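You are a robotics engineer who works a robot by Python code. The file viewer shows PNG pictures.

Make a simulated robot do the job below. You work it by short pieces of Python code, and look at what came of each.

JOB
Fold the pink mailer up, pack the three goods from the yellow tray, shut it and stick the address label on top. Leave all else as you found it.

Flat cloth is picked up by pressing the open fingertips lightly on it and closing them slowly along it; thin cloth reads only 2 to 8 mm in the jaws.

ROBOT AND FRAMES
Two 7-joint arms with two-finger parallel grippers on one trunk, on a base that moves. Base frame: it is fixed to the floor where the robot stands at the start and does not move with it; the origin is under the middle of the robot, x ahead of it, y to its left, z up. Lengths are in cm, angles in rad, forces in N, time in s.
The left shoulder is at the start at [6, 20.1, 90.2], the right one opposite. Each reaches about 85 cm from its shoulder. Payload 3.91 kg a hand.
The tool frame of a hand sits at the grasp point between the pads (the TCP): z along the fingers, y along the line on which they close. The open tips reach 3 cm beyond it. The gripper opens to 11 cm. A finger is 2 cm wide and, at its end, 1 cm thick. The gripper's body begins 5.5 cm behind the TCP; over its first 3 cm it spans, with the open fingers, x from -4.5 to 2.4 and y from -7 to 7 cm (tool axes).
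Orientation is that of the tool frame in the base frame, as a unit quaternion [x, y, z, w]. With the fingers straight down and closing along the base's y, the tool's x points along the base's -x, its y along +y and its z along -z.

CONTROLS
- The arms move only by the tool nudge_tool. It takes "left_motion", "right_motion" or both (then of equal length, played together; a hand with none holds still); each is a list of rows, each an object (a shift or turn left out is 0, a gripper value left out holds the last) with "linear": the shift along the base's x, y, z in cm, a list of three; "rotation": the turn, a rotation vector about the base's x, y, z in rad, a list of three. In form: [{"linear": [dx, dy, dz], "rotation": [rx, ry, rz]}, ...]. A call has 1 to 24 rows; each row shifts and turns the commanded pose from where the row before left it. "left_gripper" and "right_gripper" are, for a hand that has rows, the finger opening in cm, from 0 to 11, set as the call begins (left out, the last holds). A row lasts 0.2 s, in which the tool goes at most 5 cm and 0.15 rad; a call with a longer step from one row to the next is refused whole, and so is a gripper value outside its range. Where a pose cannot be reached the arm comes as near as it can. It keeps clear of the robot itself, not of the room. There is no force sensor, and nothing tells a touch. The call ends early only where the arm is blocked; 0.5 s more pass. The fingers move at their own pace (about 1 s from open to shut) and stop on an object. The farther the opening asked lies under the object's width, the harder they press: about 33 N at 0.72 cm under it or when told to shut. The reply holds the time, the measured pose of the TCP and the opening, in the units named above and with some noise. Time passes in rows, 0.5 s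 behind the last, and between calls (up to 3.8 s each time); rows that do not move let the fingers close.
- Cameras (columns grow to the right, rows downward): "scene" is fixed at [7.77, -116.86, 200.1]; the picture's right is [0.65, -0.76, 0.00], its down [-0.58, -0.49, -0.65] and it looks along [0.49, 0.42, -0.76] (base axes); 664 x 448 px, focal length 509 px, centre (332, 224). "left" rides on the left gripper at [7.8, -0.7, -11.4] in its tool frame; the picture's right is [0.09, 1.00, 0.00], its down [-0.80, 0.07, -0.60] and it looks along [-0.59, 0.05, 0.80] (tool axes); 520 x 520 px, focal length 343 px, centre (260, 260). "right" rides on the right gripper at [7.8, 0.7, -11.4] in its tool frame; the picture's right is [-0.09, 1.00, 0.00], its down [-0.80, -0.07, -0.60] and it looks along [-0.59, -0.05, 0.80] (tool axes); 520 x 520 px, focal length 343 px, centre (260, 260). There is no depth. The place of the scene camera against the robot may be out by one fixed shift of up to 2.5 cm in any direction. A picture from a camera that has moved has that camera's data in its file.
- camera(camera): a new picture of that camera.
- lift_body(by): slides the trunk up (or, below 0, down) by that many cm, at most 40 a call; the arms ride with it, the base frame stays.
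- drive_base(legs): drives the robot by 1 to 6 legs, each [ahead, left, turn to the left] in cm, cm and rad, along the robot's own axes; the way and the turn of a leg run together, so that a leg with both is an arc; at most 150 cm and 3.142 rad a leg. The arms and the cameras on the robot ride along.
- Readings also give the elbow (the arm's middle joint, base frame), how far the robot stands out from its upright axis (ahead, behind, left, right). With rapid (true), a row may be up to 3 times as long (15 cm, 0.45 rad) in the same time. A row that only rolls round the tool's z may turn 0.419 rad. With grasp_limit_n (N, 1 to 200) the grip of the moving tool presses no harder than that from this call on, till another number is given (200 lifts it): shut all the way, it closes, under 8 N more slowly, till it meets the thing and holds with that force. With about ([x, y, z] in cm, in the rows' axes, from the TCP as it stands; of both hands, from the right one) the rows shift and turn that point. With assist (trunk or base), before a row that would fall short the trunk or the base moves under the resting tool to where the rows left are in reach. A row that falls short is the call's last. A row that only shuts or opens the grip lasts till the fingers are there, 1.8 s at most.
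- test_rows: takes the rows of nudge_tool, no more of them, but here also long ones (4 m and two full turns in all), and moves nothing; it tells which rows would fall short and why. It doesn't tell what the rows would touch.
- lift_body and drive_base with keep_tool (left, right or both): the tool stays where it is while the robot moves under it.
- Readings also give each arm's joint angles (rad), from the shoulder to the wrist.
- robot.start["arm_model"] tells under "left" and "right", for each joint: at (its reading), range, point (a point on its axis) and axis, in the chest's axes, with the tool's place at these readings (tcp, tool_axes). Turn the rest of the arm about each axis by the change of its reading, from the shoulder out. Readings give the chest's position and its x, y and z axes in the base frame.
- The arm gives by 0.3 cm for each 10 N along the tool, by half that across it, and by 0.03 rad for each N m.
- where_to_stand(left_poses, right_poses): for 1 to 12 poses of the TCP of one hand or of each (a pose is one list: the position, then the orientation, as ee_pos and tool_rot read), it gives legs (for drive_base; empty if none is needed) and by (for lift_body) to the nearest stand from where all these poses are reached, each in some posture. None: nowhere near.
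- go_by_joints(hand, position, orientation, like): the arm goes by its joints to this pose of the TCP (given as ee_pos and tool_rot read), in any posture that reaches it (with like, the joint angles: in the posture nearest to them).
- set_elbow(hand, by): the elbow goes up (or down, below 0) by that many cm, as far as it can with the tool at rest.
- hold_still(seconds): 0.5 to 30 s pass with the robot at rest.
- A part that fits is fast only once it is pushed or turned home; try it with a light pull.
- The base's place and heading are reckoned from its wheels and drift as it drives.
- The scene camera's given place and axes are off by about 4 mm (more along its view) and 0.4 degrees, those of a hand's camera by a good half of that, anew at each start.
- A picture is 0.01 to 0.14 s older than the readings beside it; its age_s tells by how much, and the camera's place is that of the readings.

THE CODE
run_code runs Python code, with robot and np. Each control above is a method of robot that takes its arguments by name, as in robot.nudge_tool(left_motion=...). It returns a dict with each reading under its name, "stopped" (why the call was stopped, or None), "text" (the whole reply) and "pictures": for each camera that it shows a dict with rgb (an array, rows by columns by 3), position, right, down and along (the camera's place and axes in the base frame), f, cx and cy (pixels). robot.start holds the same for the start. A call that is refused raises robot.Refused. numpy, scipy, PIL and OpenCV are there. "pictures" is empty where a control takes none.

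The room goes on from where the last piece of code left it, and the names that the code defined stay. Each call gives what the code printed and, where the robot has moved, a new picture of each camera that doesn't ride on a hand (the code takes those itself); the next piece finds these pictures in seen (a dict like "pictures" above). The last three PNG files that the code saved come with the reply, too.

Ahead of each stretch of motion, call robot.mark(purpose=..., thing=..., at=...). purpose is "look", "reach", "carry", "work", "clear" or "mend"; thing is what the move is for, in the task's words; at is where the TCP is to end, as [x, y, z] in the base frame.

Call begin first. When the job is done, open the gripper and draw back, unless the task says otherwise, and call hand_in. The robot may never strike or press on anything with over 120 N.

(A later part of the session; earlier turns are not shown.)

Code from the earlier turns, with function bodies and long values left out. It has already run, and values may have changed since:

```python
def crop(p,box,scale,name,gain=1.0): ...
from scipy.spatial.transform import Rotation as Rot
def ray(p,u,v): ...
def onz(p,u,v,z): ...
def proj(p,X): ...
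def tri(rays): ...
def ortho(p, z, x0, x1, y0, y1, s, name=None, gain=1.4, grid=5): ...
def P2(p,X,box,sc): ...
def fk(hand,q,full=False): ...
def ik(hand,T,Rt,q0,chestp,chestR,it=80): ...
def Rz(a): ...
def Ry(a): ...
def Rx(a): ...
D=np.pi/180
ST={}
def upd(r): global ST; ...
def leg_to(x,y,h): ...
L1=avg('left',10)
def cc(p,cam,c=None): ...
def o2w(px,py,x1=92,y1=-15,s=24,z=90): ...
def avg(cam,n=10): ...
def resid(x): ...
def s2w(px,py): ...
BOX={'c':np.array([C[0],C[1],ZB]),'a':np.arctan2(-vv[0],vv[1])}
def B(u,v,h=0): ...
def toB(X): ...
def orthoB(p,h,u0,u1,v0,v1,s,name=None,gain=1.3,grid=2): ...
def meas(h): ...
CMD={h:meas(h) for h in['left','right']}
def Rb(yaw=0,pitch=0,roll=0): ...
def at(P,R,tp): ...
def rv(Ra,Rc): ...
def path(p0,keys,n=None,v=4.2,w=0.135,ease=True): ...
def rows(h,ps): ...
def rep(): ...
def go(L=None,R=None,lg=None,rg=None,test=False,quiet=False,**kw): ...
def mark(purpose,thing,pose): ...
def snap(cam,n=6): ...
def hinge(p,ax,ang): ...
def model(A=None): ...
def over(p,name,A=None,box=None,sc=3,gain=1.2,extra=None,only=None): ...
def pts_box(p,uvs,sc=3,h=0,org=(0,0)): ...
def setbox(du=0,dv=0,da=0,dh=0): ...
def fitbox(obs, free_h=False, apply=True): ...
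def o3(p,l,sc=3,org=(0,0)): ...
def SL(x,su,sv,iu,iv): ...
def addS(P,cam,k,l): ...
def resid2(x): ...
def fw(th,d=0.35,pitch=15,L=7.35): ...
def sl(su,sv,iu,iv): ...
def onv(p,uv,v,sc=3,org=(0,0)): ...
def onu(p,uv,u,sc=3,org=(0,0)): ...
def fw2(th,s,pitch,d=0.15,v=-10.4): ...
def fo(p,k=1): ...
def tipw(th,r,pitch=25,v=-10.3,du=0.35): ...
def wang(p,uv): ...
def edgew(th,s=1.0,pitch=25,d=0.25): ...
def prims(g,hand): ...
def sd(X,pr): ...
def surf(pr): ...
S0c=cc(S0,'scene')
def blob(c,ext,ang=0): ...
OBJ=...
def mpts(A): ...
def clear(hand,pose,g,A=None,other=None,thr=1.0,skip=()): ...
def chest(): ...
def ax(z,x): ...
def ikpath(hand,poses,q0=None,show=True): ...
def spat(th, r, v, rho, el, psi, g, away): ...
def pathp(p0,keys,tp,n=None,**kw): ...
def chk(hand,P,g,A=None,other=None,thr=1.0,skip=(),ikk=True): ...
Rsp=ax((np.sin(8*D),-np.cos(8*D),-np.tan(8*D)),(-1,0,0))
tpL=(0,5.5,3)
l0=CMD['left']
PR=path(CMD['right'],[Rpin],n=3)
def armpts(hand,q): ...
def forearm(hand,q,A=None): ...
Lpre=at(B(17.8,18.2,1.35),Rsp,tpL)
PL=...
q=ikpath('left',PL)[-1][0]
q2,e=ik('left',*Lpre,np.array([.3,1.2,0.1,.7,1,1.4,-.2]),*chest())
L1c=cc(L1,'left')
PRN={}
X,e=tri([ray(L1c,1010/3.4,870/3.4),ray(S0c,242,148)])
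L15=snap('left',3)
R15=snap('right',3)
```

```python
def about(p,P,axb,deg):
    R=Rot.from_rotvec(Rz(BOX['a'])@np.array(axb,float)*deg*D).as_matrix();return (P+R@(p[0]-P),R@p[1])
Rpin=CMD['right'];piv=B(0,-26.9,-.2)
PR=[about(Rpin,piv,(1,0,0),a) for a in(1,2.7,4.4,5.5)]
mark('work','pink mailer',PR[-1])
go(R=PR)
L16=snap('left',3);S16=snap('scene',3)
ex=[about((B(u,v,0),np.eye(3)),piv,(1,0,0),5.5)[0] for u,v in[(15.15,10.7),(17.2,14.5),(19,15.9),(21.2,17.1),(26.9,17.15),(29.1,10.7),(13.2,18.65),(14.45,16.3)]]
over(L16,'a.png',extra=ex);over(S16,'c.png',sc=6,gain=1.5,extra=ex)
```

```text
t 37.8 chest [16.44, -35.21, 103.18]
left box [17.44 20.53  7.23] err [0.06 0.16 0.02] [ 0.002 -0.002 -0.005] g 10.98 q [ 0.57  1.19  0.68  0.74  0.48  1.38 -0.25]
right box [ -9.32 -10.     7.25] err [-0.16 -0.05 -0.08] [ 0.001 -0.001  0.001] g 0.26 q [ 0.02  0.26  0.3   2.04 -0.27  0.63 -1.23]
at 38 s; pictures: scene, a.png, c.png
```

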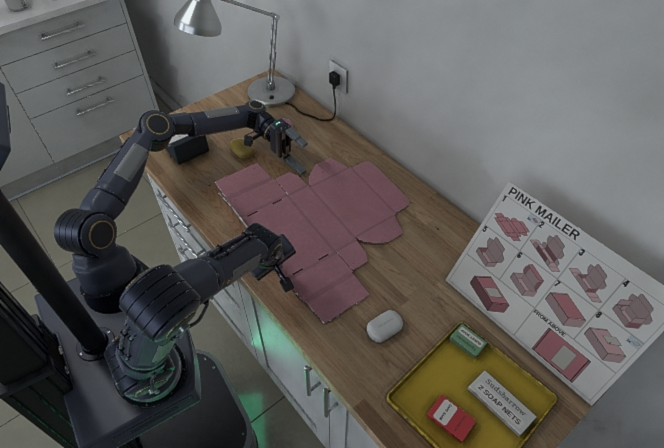

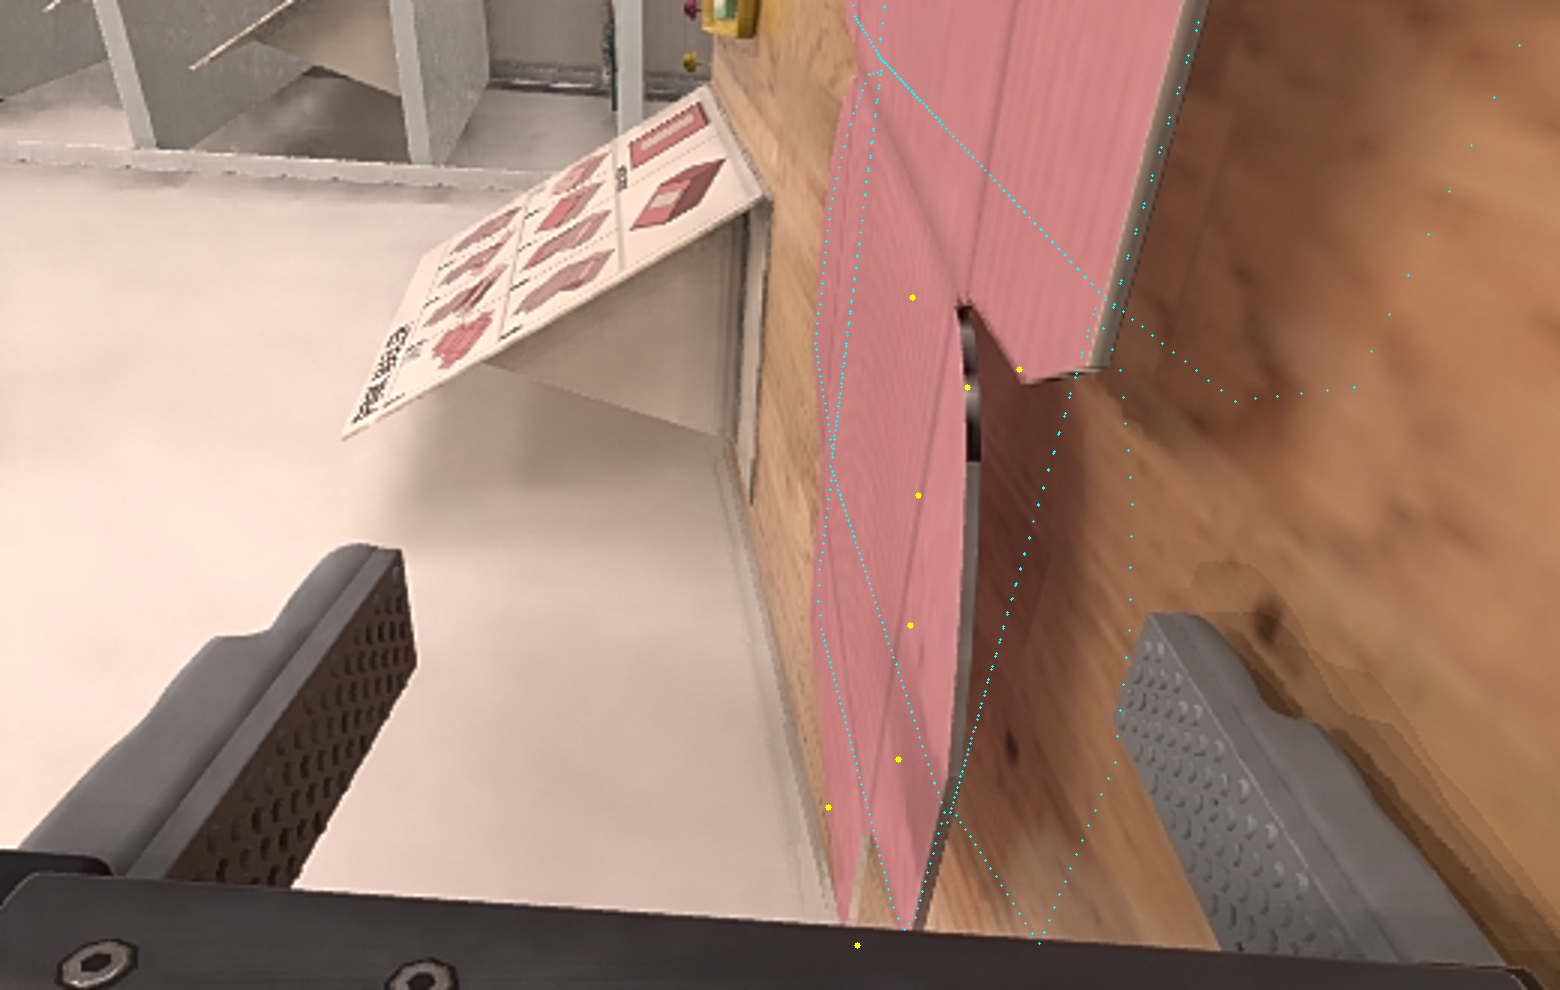

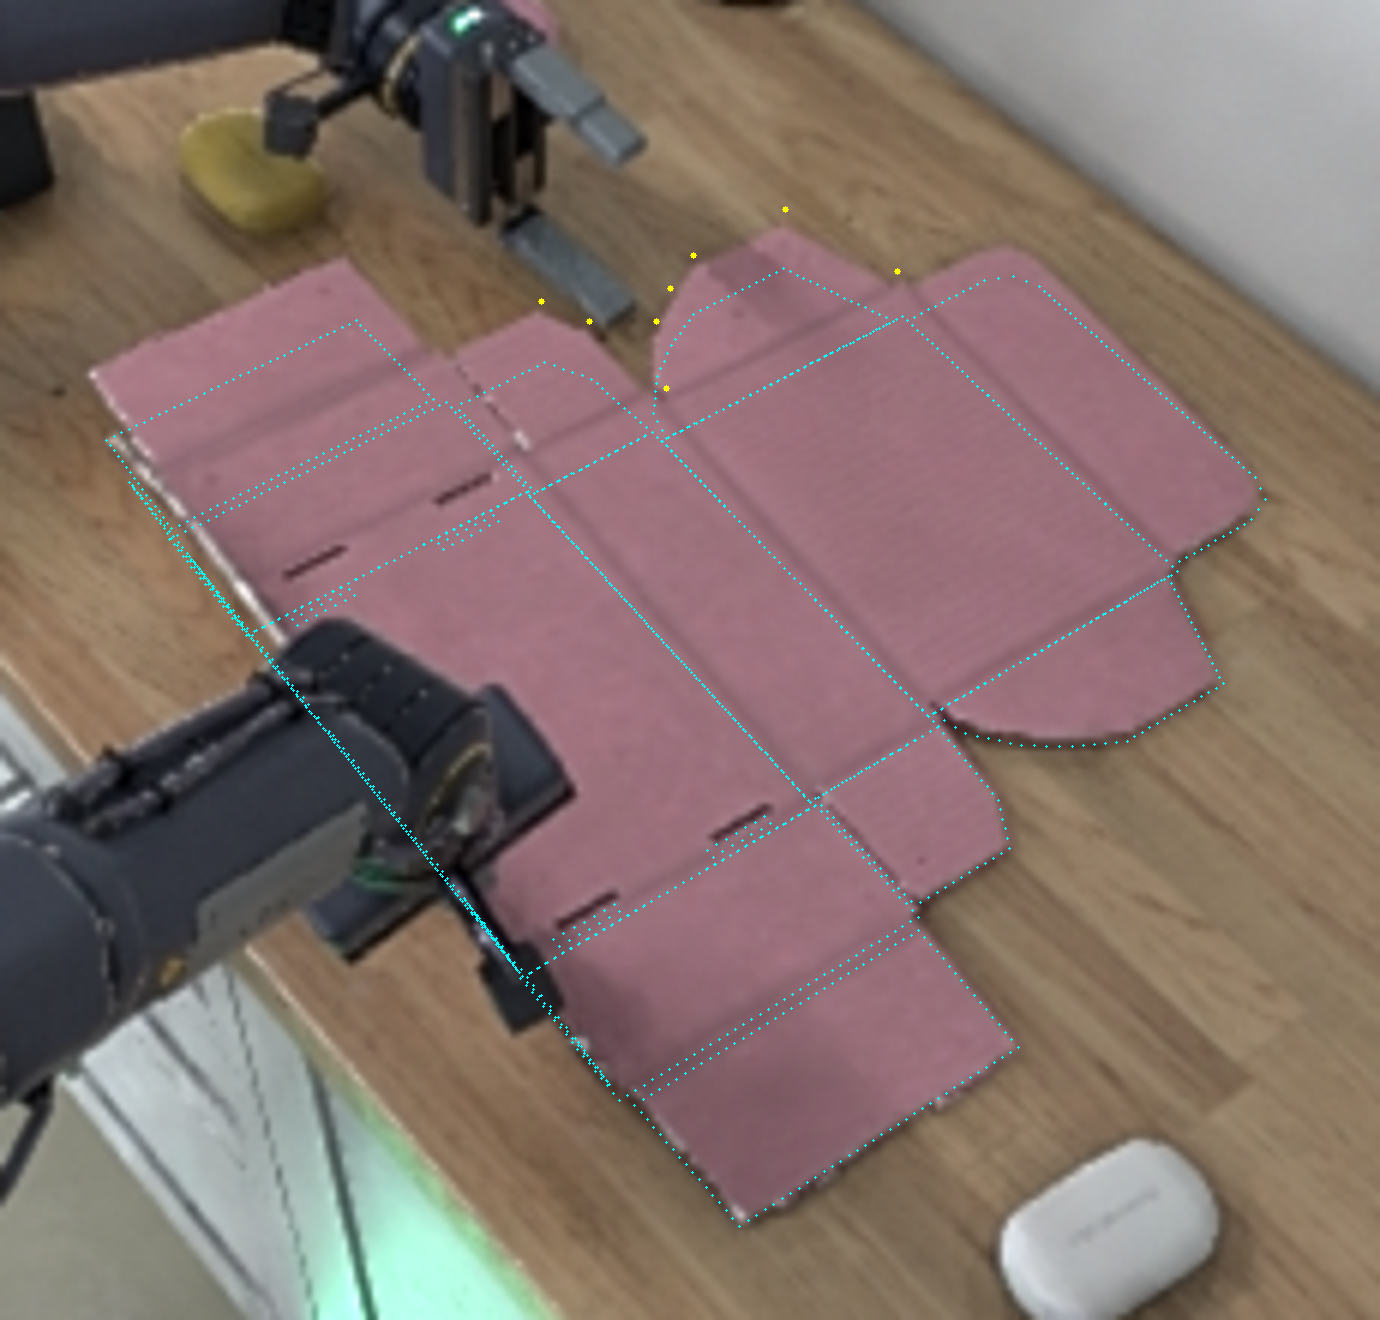

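```python
def spat2(th,r,v,rho,el,psi,g=11,dn=0):
    e=np.array([np.cos(th*D),0,np.sin(th*D)]);o=np.array([np.sin(th*D),0,-np.cos(th*D)])
    P=np.array([7.65,v,-.1])+r*e+(0.1+dn)*o
    z=(np.sin(psi*D)*np.cos(el*D),-np.cos(psi*D)*np.cos(el*D),-np.sin(el*D))
    R=ax(z,-np.array([np.cos(rho*D),0,np.sin(rho*D)]))
    return at(B(*P),R,(np.clip((th-rho)/10,0,1),g/2,3))
Lin=spat2(13,11,9.9,10,1,5)
print(toB(Lin[0]+Lin[1]@np.array(tpL)))
PL=pathp(CMD['left'],[at(B(18.3,13,1.5),ax((np.sin(6*D),-np.cos(6*D),-np.tan(6*D)),(-1,0,0)),tpL),Lin],tpL,n=5)
chk('left',PL,11,skip=('lid','dustL','beL','back'))
PR=[CMD['right']]*4+[about(Rpin,piv,(1,0,0),a) for a in(4,2,.6,0)]
Rh=Rb(90,0,0);Hd=at(B(-0.4,0,-0.85),Rh,(0,0,3))
zr=Rpin[1][:,2]
PR2=[Rpin]+path(Rpin,[(Rpin[0]-5.2*zr,Rpin[1]),at(B(-2.5,-3.5,8.3),Rb(90,3,3),(0,0,3)),at(B(-0.5,-0.5,5),Rh,(0,0,3)),at(B(-0.4,0,1.5),Rh,(0,0,3))],n=9)+[at(B(-0.4,0,h),Rh,(0,0,3)) for h in(.5,-.3)]+[Hd]
chk('right',PR2,[1,2,4,6,8,9],other=(Lin,11))
```

```text
[18.68485408  9.92482334  2.32973344]
0 0.0 [ 0.54  1.21  0.68  0.75  0.48  1.35 -0.25] {'f+:table': 0.4}
1 0.0 [ 0.5   1.23  0.69  0.74  0.49  1.33 -0.24] {'f+:table': 0.4, 'car:table': 1.0}
2 0.0 [ 0.49  1.25  0.71  0.76  0.5   1.31 -0.32] {'f+:table': 0.5, 'car:table': 0.8}
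3 0.0 [ 0.49  1.26  0.74  0.78  0.51  1.29 -0.4 ] {'f+:table': 0.8, 'car:table': 0.9}
4 0.0 [ 0.5   1.27  0.76  0.79  0.51  1.29 -0.44] {'wrist:ysoap': 0.9, 'f+:table': 0.9, 'car:table': 0.9}
0 0.0 [-0.1   0.31  0.24  2.04 -0.45  0.63 -1.04] {'f+:front': 0.4, 'f-:front': 0.6, 'f+:feR': 0.9}
1 0.0 [-0.08  0.24  0.27  2.04 -0.4   0.7  -1.09] {'f-:front': 0.9}
4 0.0 [-0.19  0.39  0.3   1.75 -0.44  1.02 -0.98] {'f+:front': 0.6}
10 0.0 [-0.33  0.84  0.24  1.38 -0.53  1.18 -0.86] {'f+:floor': 0.5, 'f-:floor': 0.5, 'f+:table': 0.7, 'f-:table': 0.7}
11 0.0 [-0.33  0.85  0.24  1.39 -0.53  1.16 -0.86] {'f+:floor': -0.3, 'f-:floor': -0.3, 'f+:table': -0.1, 'f-:table': -0.1}
12 0.0 [-0.33  0.85  0.24  1.39 -0.53  1.15 -0.85] {'f+:floor': -0.3, 'f-:floor': -0.3, 'f+:table': -0.6, 'f-:table': -0.6}
at 38 s; pictures: none, as the robot has not moved
```

```python
Lin=spat2(13,11,9.9,10,3,5)
PL=pathp(CMD['left'],[at(B(18.3,13,1.5),ax((np.sin(6*D),-np.cos(6*D),-np.tan(7*D)),(-1,0,0)),tpL),Lin],tpL,n=5)
mark('reach','lid of the mailer',Lin)
go(PL,PR,quiet=True)
PR2=[Rpin]+path(Rpin,[(Rpin[0]-5.6*zr,Rpin[1]),at(B(-2.5,-3.5,8.9),Rb(90,3,3),(0,0,3)),at(B(-0.4,-0.5,5),Rh,(0,0,3)),at(B(-0.4,0,1.8),Rh,(0,0,3))],n=9)+[at(B(-0.4,0,h),Rh,(0,0,3)) for h in(.7,-.2)]+[Hd]
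mark('work','floor of the mailer',Hd)
go(R=PR2,rg=9)
L17=snap('left',3);R17=snap('right',3);S17=snap('scene',3)
over(L17,'a.png',{'back':13});over(R17,'b.png',{'back':13});over(S17,'c.png',{'back':13},sc=6,gain=1.5)
```

```text
t 43.9 chest [16.44, -35.18, 103.2]
left box [17.37 12.75  7.74] err [-0.11  0.21 -0.15] [-0.002  0.001  0.002] g 11.02 q [ 0.5   1.24  0.74  0.81  0.5   1.28 -0.43]
right box [-0.48 -0.06  2.86] err [-0.08 -0.06  0.71] [ 0.006 -0.002 -0.001] g 9.05 q [-0.34  0.84  0.22  1.4  -0.52  1.15 -0.87]
at 44 s; pictures: scene, a.png, b.png, c.png
```

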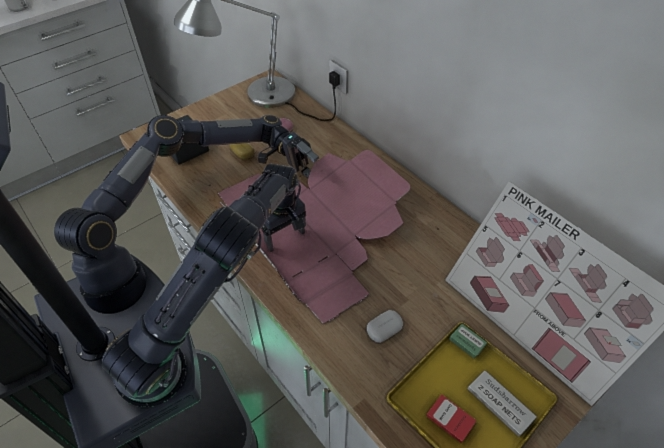

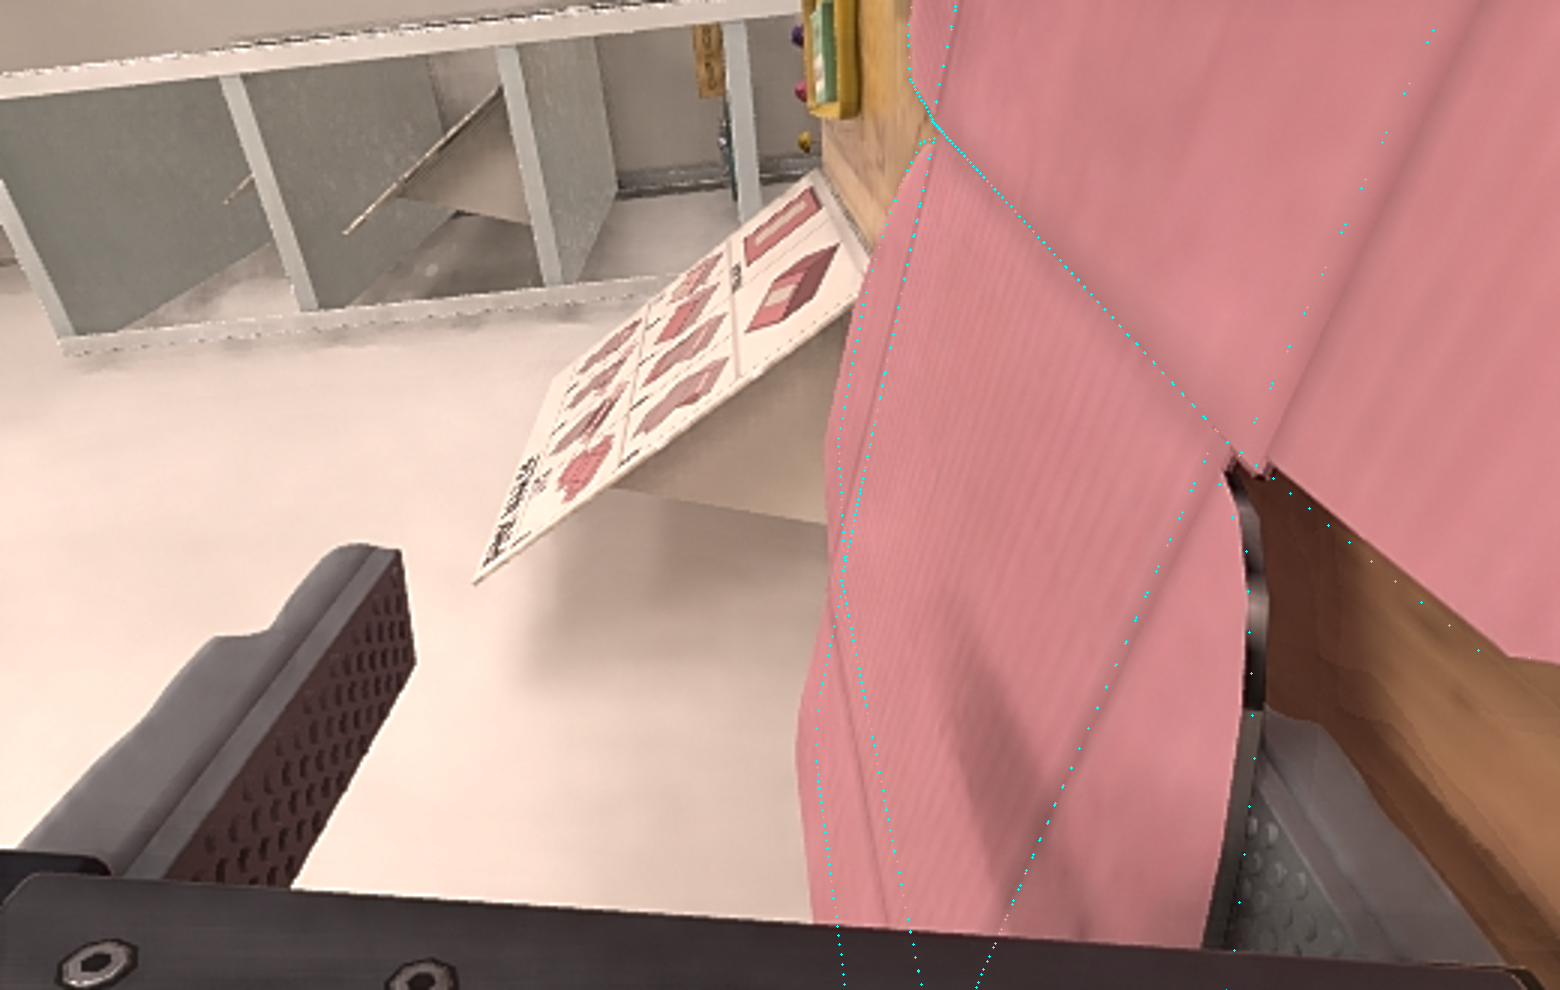

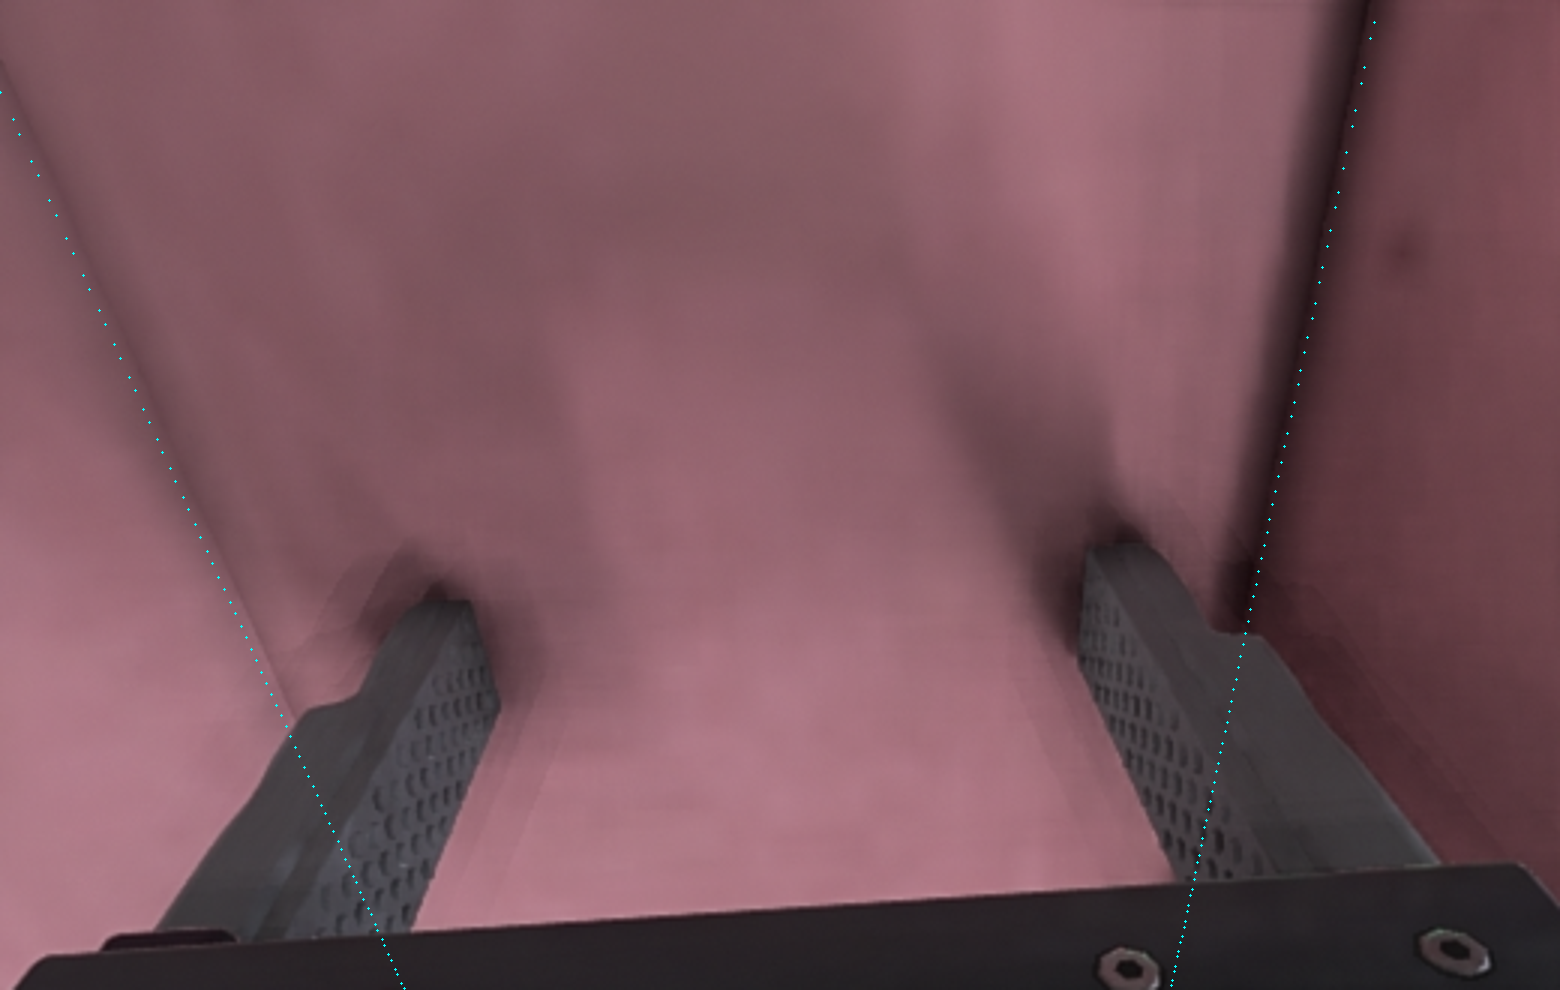

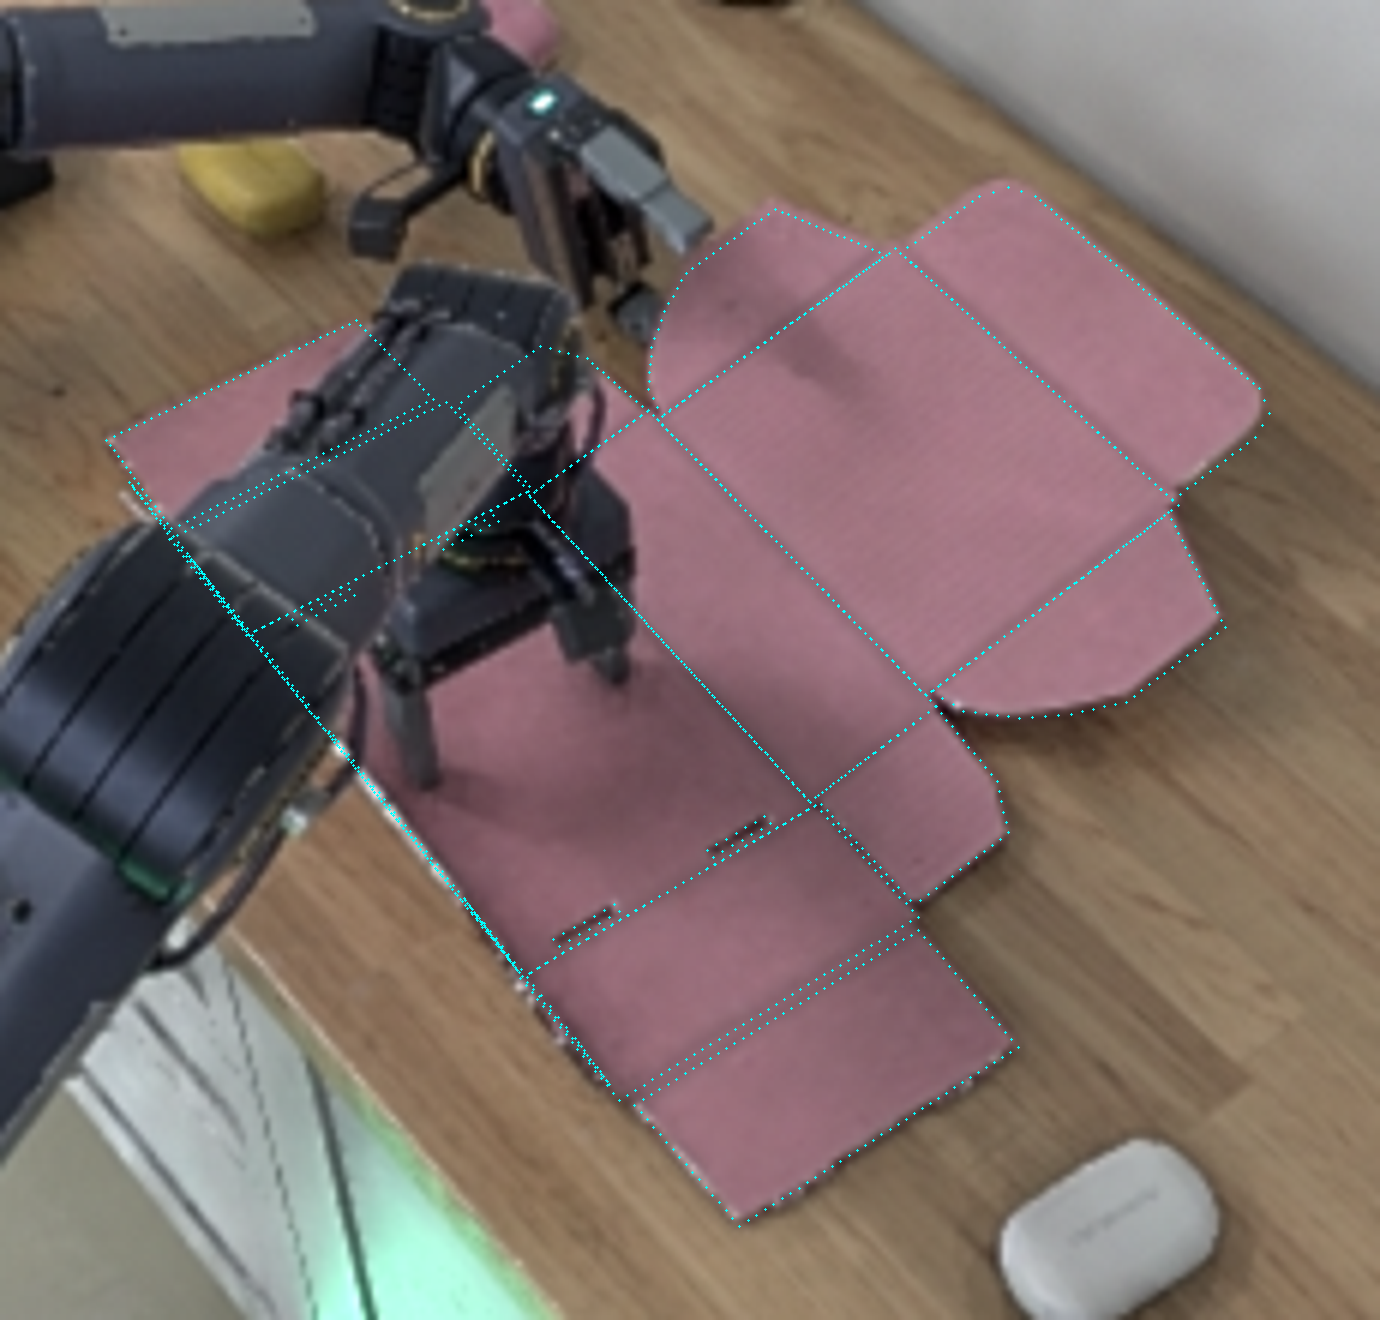

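```python
def bk(th,r,g=11,dn=0):
    rho=np.interp(th,[13,30,60,90,110,146],[10,24,45,63,76,98]);el=np.interp(th,[13,60,100,125,146],[3,2,4,13,21]);psi=np.interp(th,[13,50],[5,0]);v=np.interp(th,[13,50,100,146],[9.9,10.1,10.3,10.7])
    return spat2(th,r,v,rho,el,psi,g,dn)
ths=[18,27,37,48,59,70,80,87,91];rs=np.interp(ths,[13,91],[11,9.2])
PL=[bk(t,r) for t,r in zip(ths,rs)]
chk('left',PL,11,[{'back':t} for t in ths],other=(CMD['right'],9))
print(clear('right',CMD['right'],9,{'back':89,'lid':10},thr=2))
mark('work','back wall of the mailer',PL[-1])
go(L=PL)
L18=snap('left',3);S18=snap('scene',3)
over(L18,'a.png',{'back':89});over(S18,'c.png',{'back':89},box=(200,100,430,340),sc=6,gain=1.5)
```

```text
0 0.0 [ 0.5   1.23  0.76  0.82  0.49  1.28 -0.49] {'f+:lid': 0.1, 'f+:dustL': -0.2}
1 0.0 [ 0.53  1.19  0.79  0.89  0.48  1.27 -0.61] {'f+:lid': 0.1, 'f+:dustL': -0.2}
2 0.0 [ 0.56  1.15  0.83  0.96  0.46  1.27 -0.72] {'f+:lid': 0.1, 'f+:dustL': -0.1}
3 0.0 [ 0.6   1.11  0.87  1.04  0.45  1.26 -0.85] {'f+:lid': 0.2, 'f+:dustL': 0.0}
4 0.0 [ 0.67  1.07  0.91  1.17  0.45  1.21 -1.  ] {'f+:lid': 0.2, 'f+:dustL': 0.1}
5 0.0 [ 0.73  1.03  0.96  1.29  0.44  1.16 -1.13] {'f+:lid': 0.1, 'f+:dustL': 0.1}
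6 0.0 [ 0.79  1.    0.99  1.39  0.43  1.11 -1.24] {'f+:lid': 0.2, 'f+:dustL': 0.1}
7 0.0 [ 0.83  0.99  1.02  1.46  0.42  1.08 -1.33] {'f+:lid': 0.1, 'f+:dustL': 0.1}
8 0.0 [ 0.86  0.99  1.03  1.49  0.41  1.07 -1.37] {'f+:lid': 0.1, 'f+:dustL': 0.1}
{'f+:floor': -0.3, 'f-:floor': -0.3, 'f+:front': 1.6, 'car:lid': 1.6, 'body:lid': 1.6, 'wrist:lid': -0.1, 'wrist:tuck': -0.3, 'f+:table': -0.6, 'f-:table': -0.6}
t 46.3 chest [16.45, -35.2, 103.04]
left box [ 2.95 13.11 12.6 ] err [-0.15  0.06 -0.02] [-0.002 -0.01  -0.004] g 11.02 q [ 0.87  1.    1.06  1.5   0.39  1.06 -1.37]
right box [-0.51 -0.04  2.86] err [-0.11 -0.04  0.71] [ 0.004 -0.001  0.002] g 9.05 q [-0.34  0.84  0.22  1.39 -0.51  1.16 -0.87]
at 46 s; pictures: scene, a.png, c.png
```

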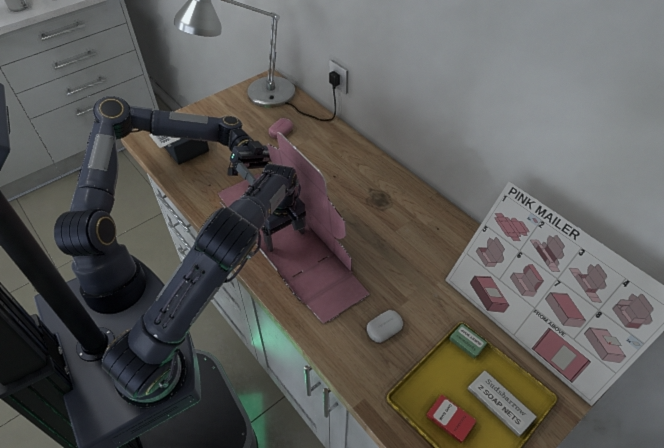

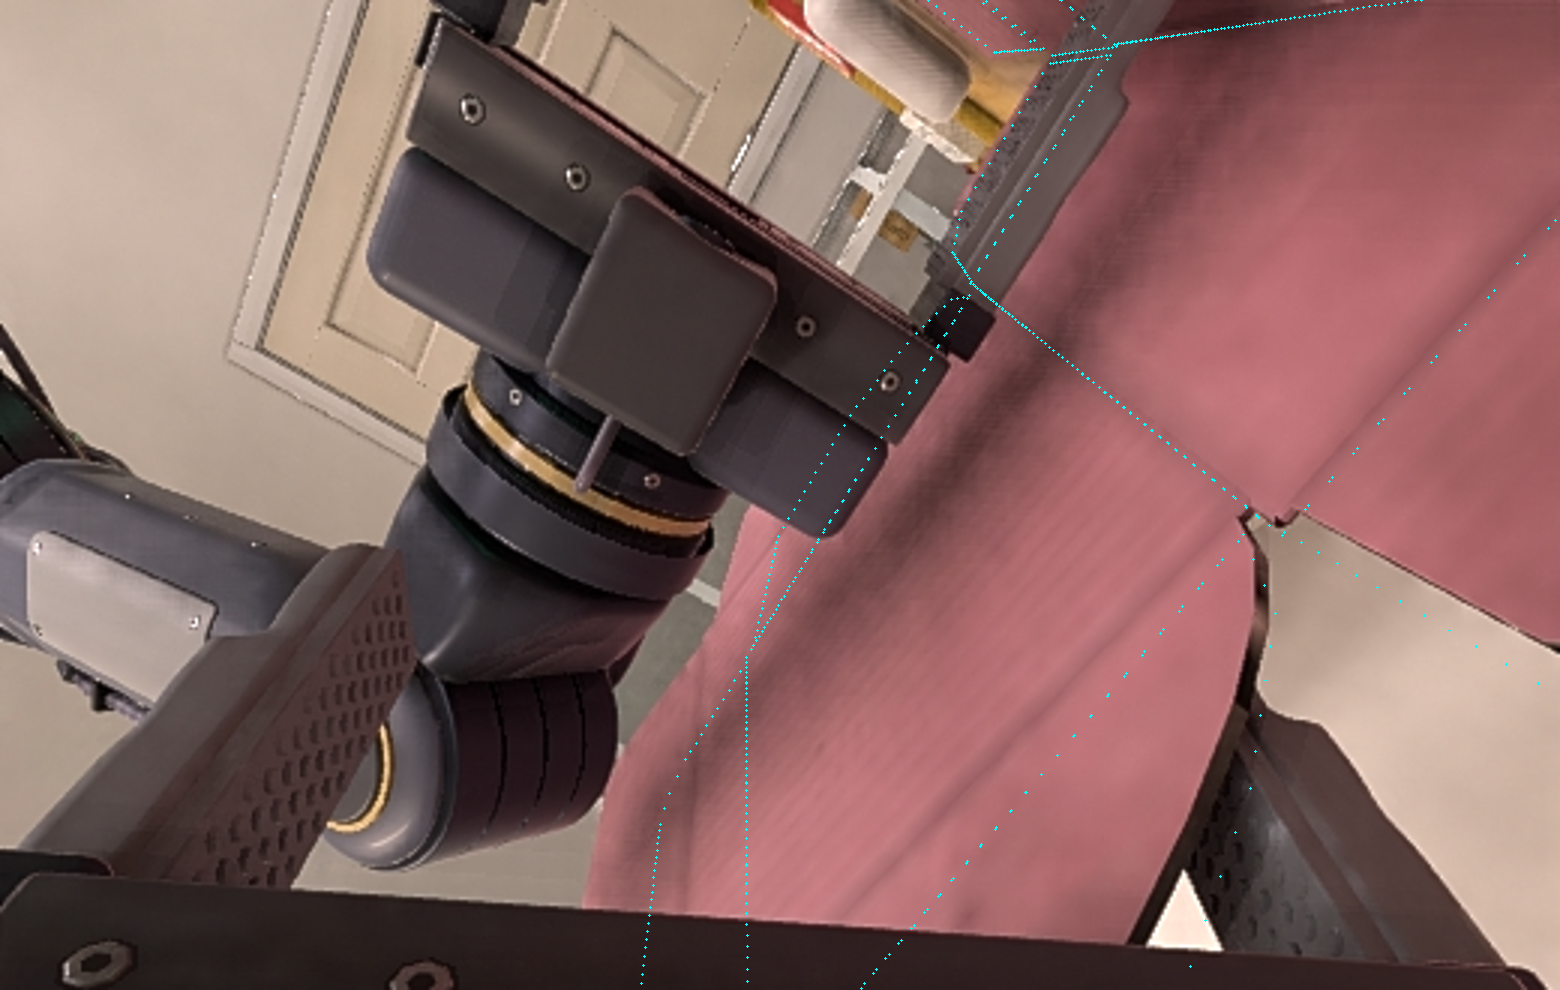

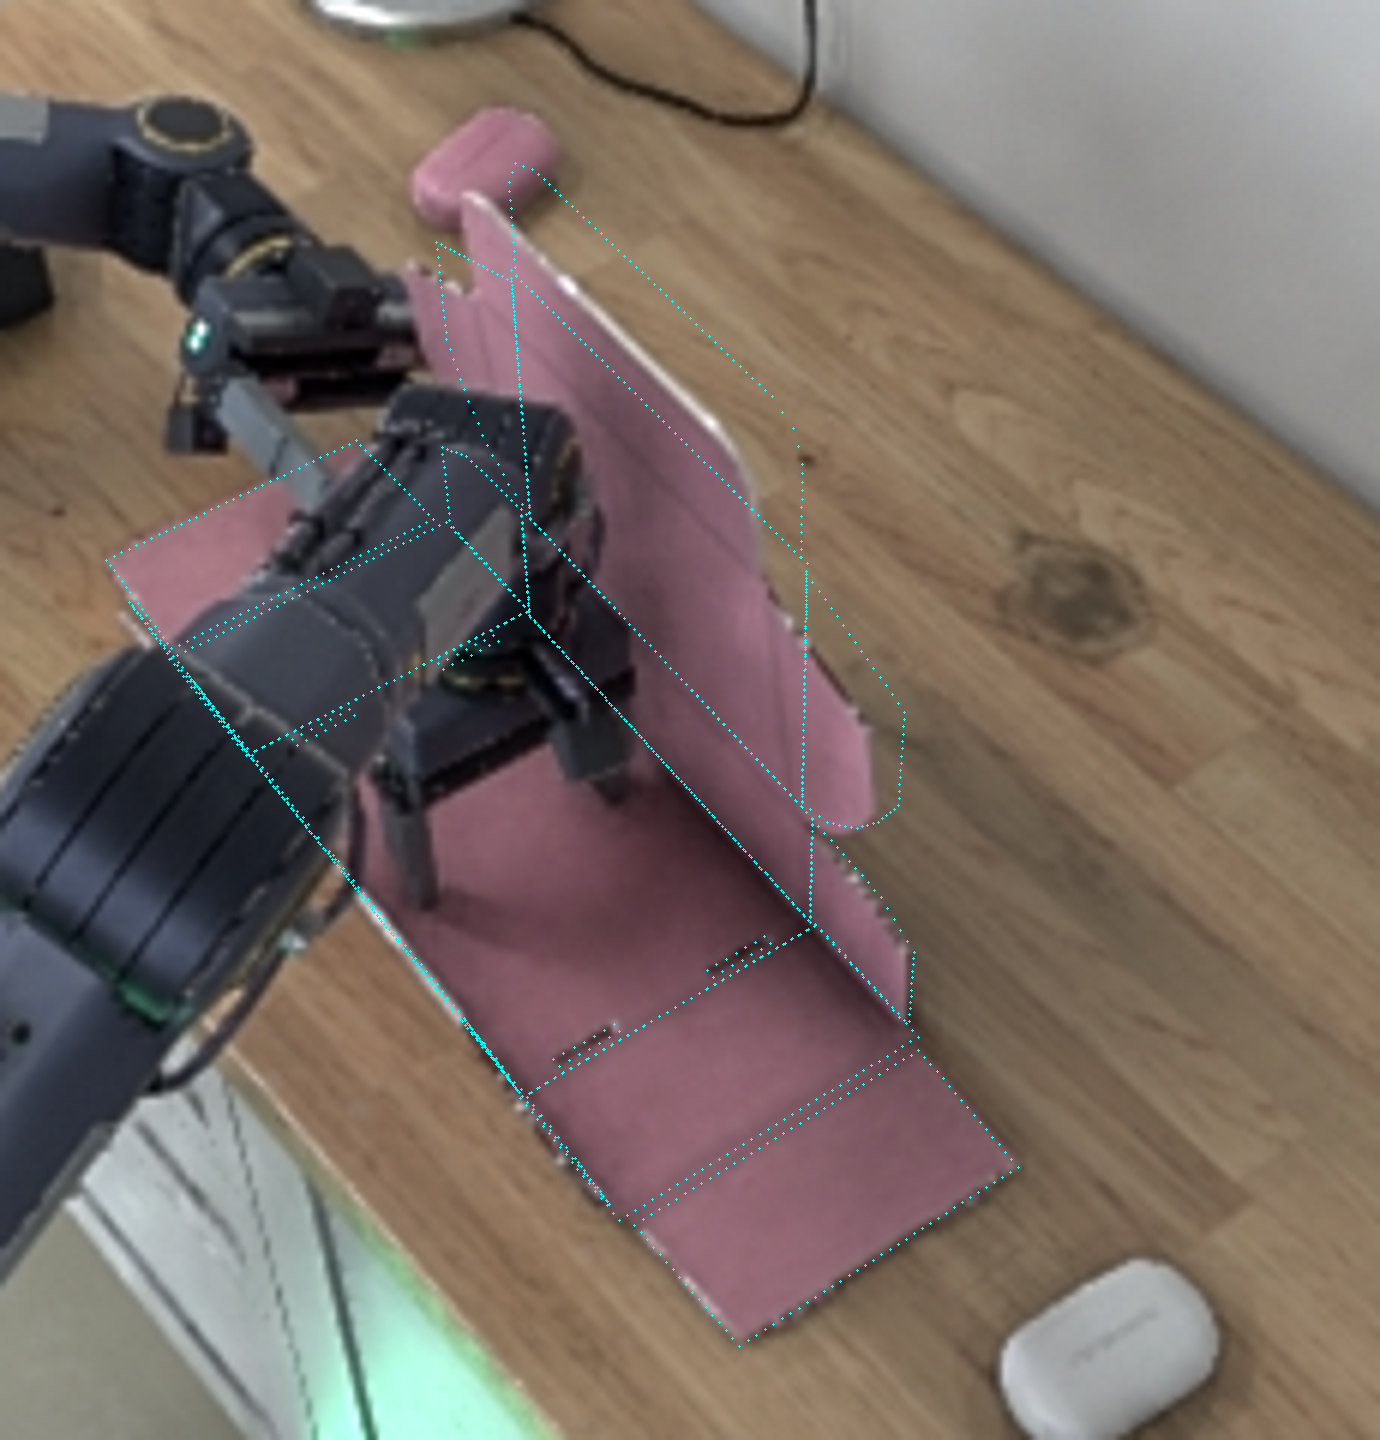

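```python
ths=[84,72,59,47,38,34];rs=np.interp(ths,[34,91],[10.8,9.2])
PL=[bk(t,r) for t,r in zip(ths,rs)]
go(L=PL)
L19=snap('left',3);S19=snap('scene',3)
over(L19,'a.png',{'back':38});over(S19,'c.png',{'back':38},box=(200,100,430,340),sc=6,gain=1.5)
```

```text
t 48.4 chest [16.48, -35.21, 103.04]
left box [14.58 12.8  11.23] err [-0.13  0.09  0.01] [-0.002 -0.003 -0.005] g 11.01 q [ 0.55  1.16  0.82  0.93  0.46  1.28 -0.68]
right box [-0.51 -0.04  2.86] err [-0.11 -0.04  0.71] [ 0.004 -0.001  0.002] g 9.05 q [-0.34  0.84  0.22  1.39 -0.51  1.16 -0.87]
at 48 s; pictures: scene, a.png, c.png
```

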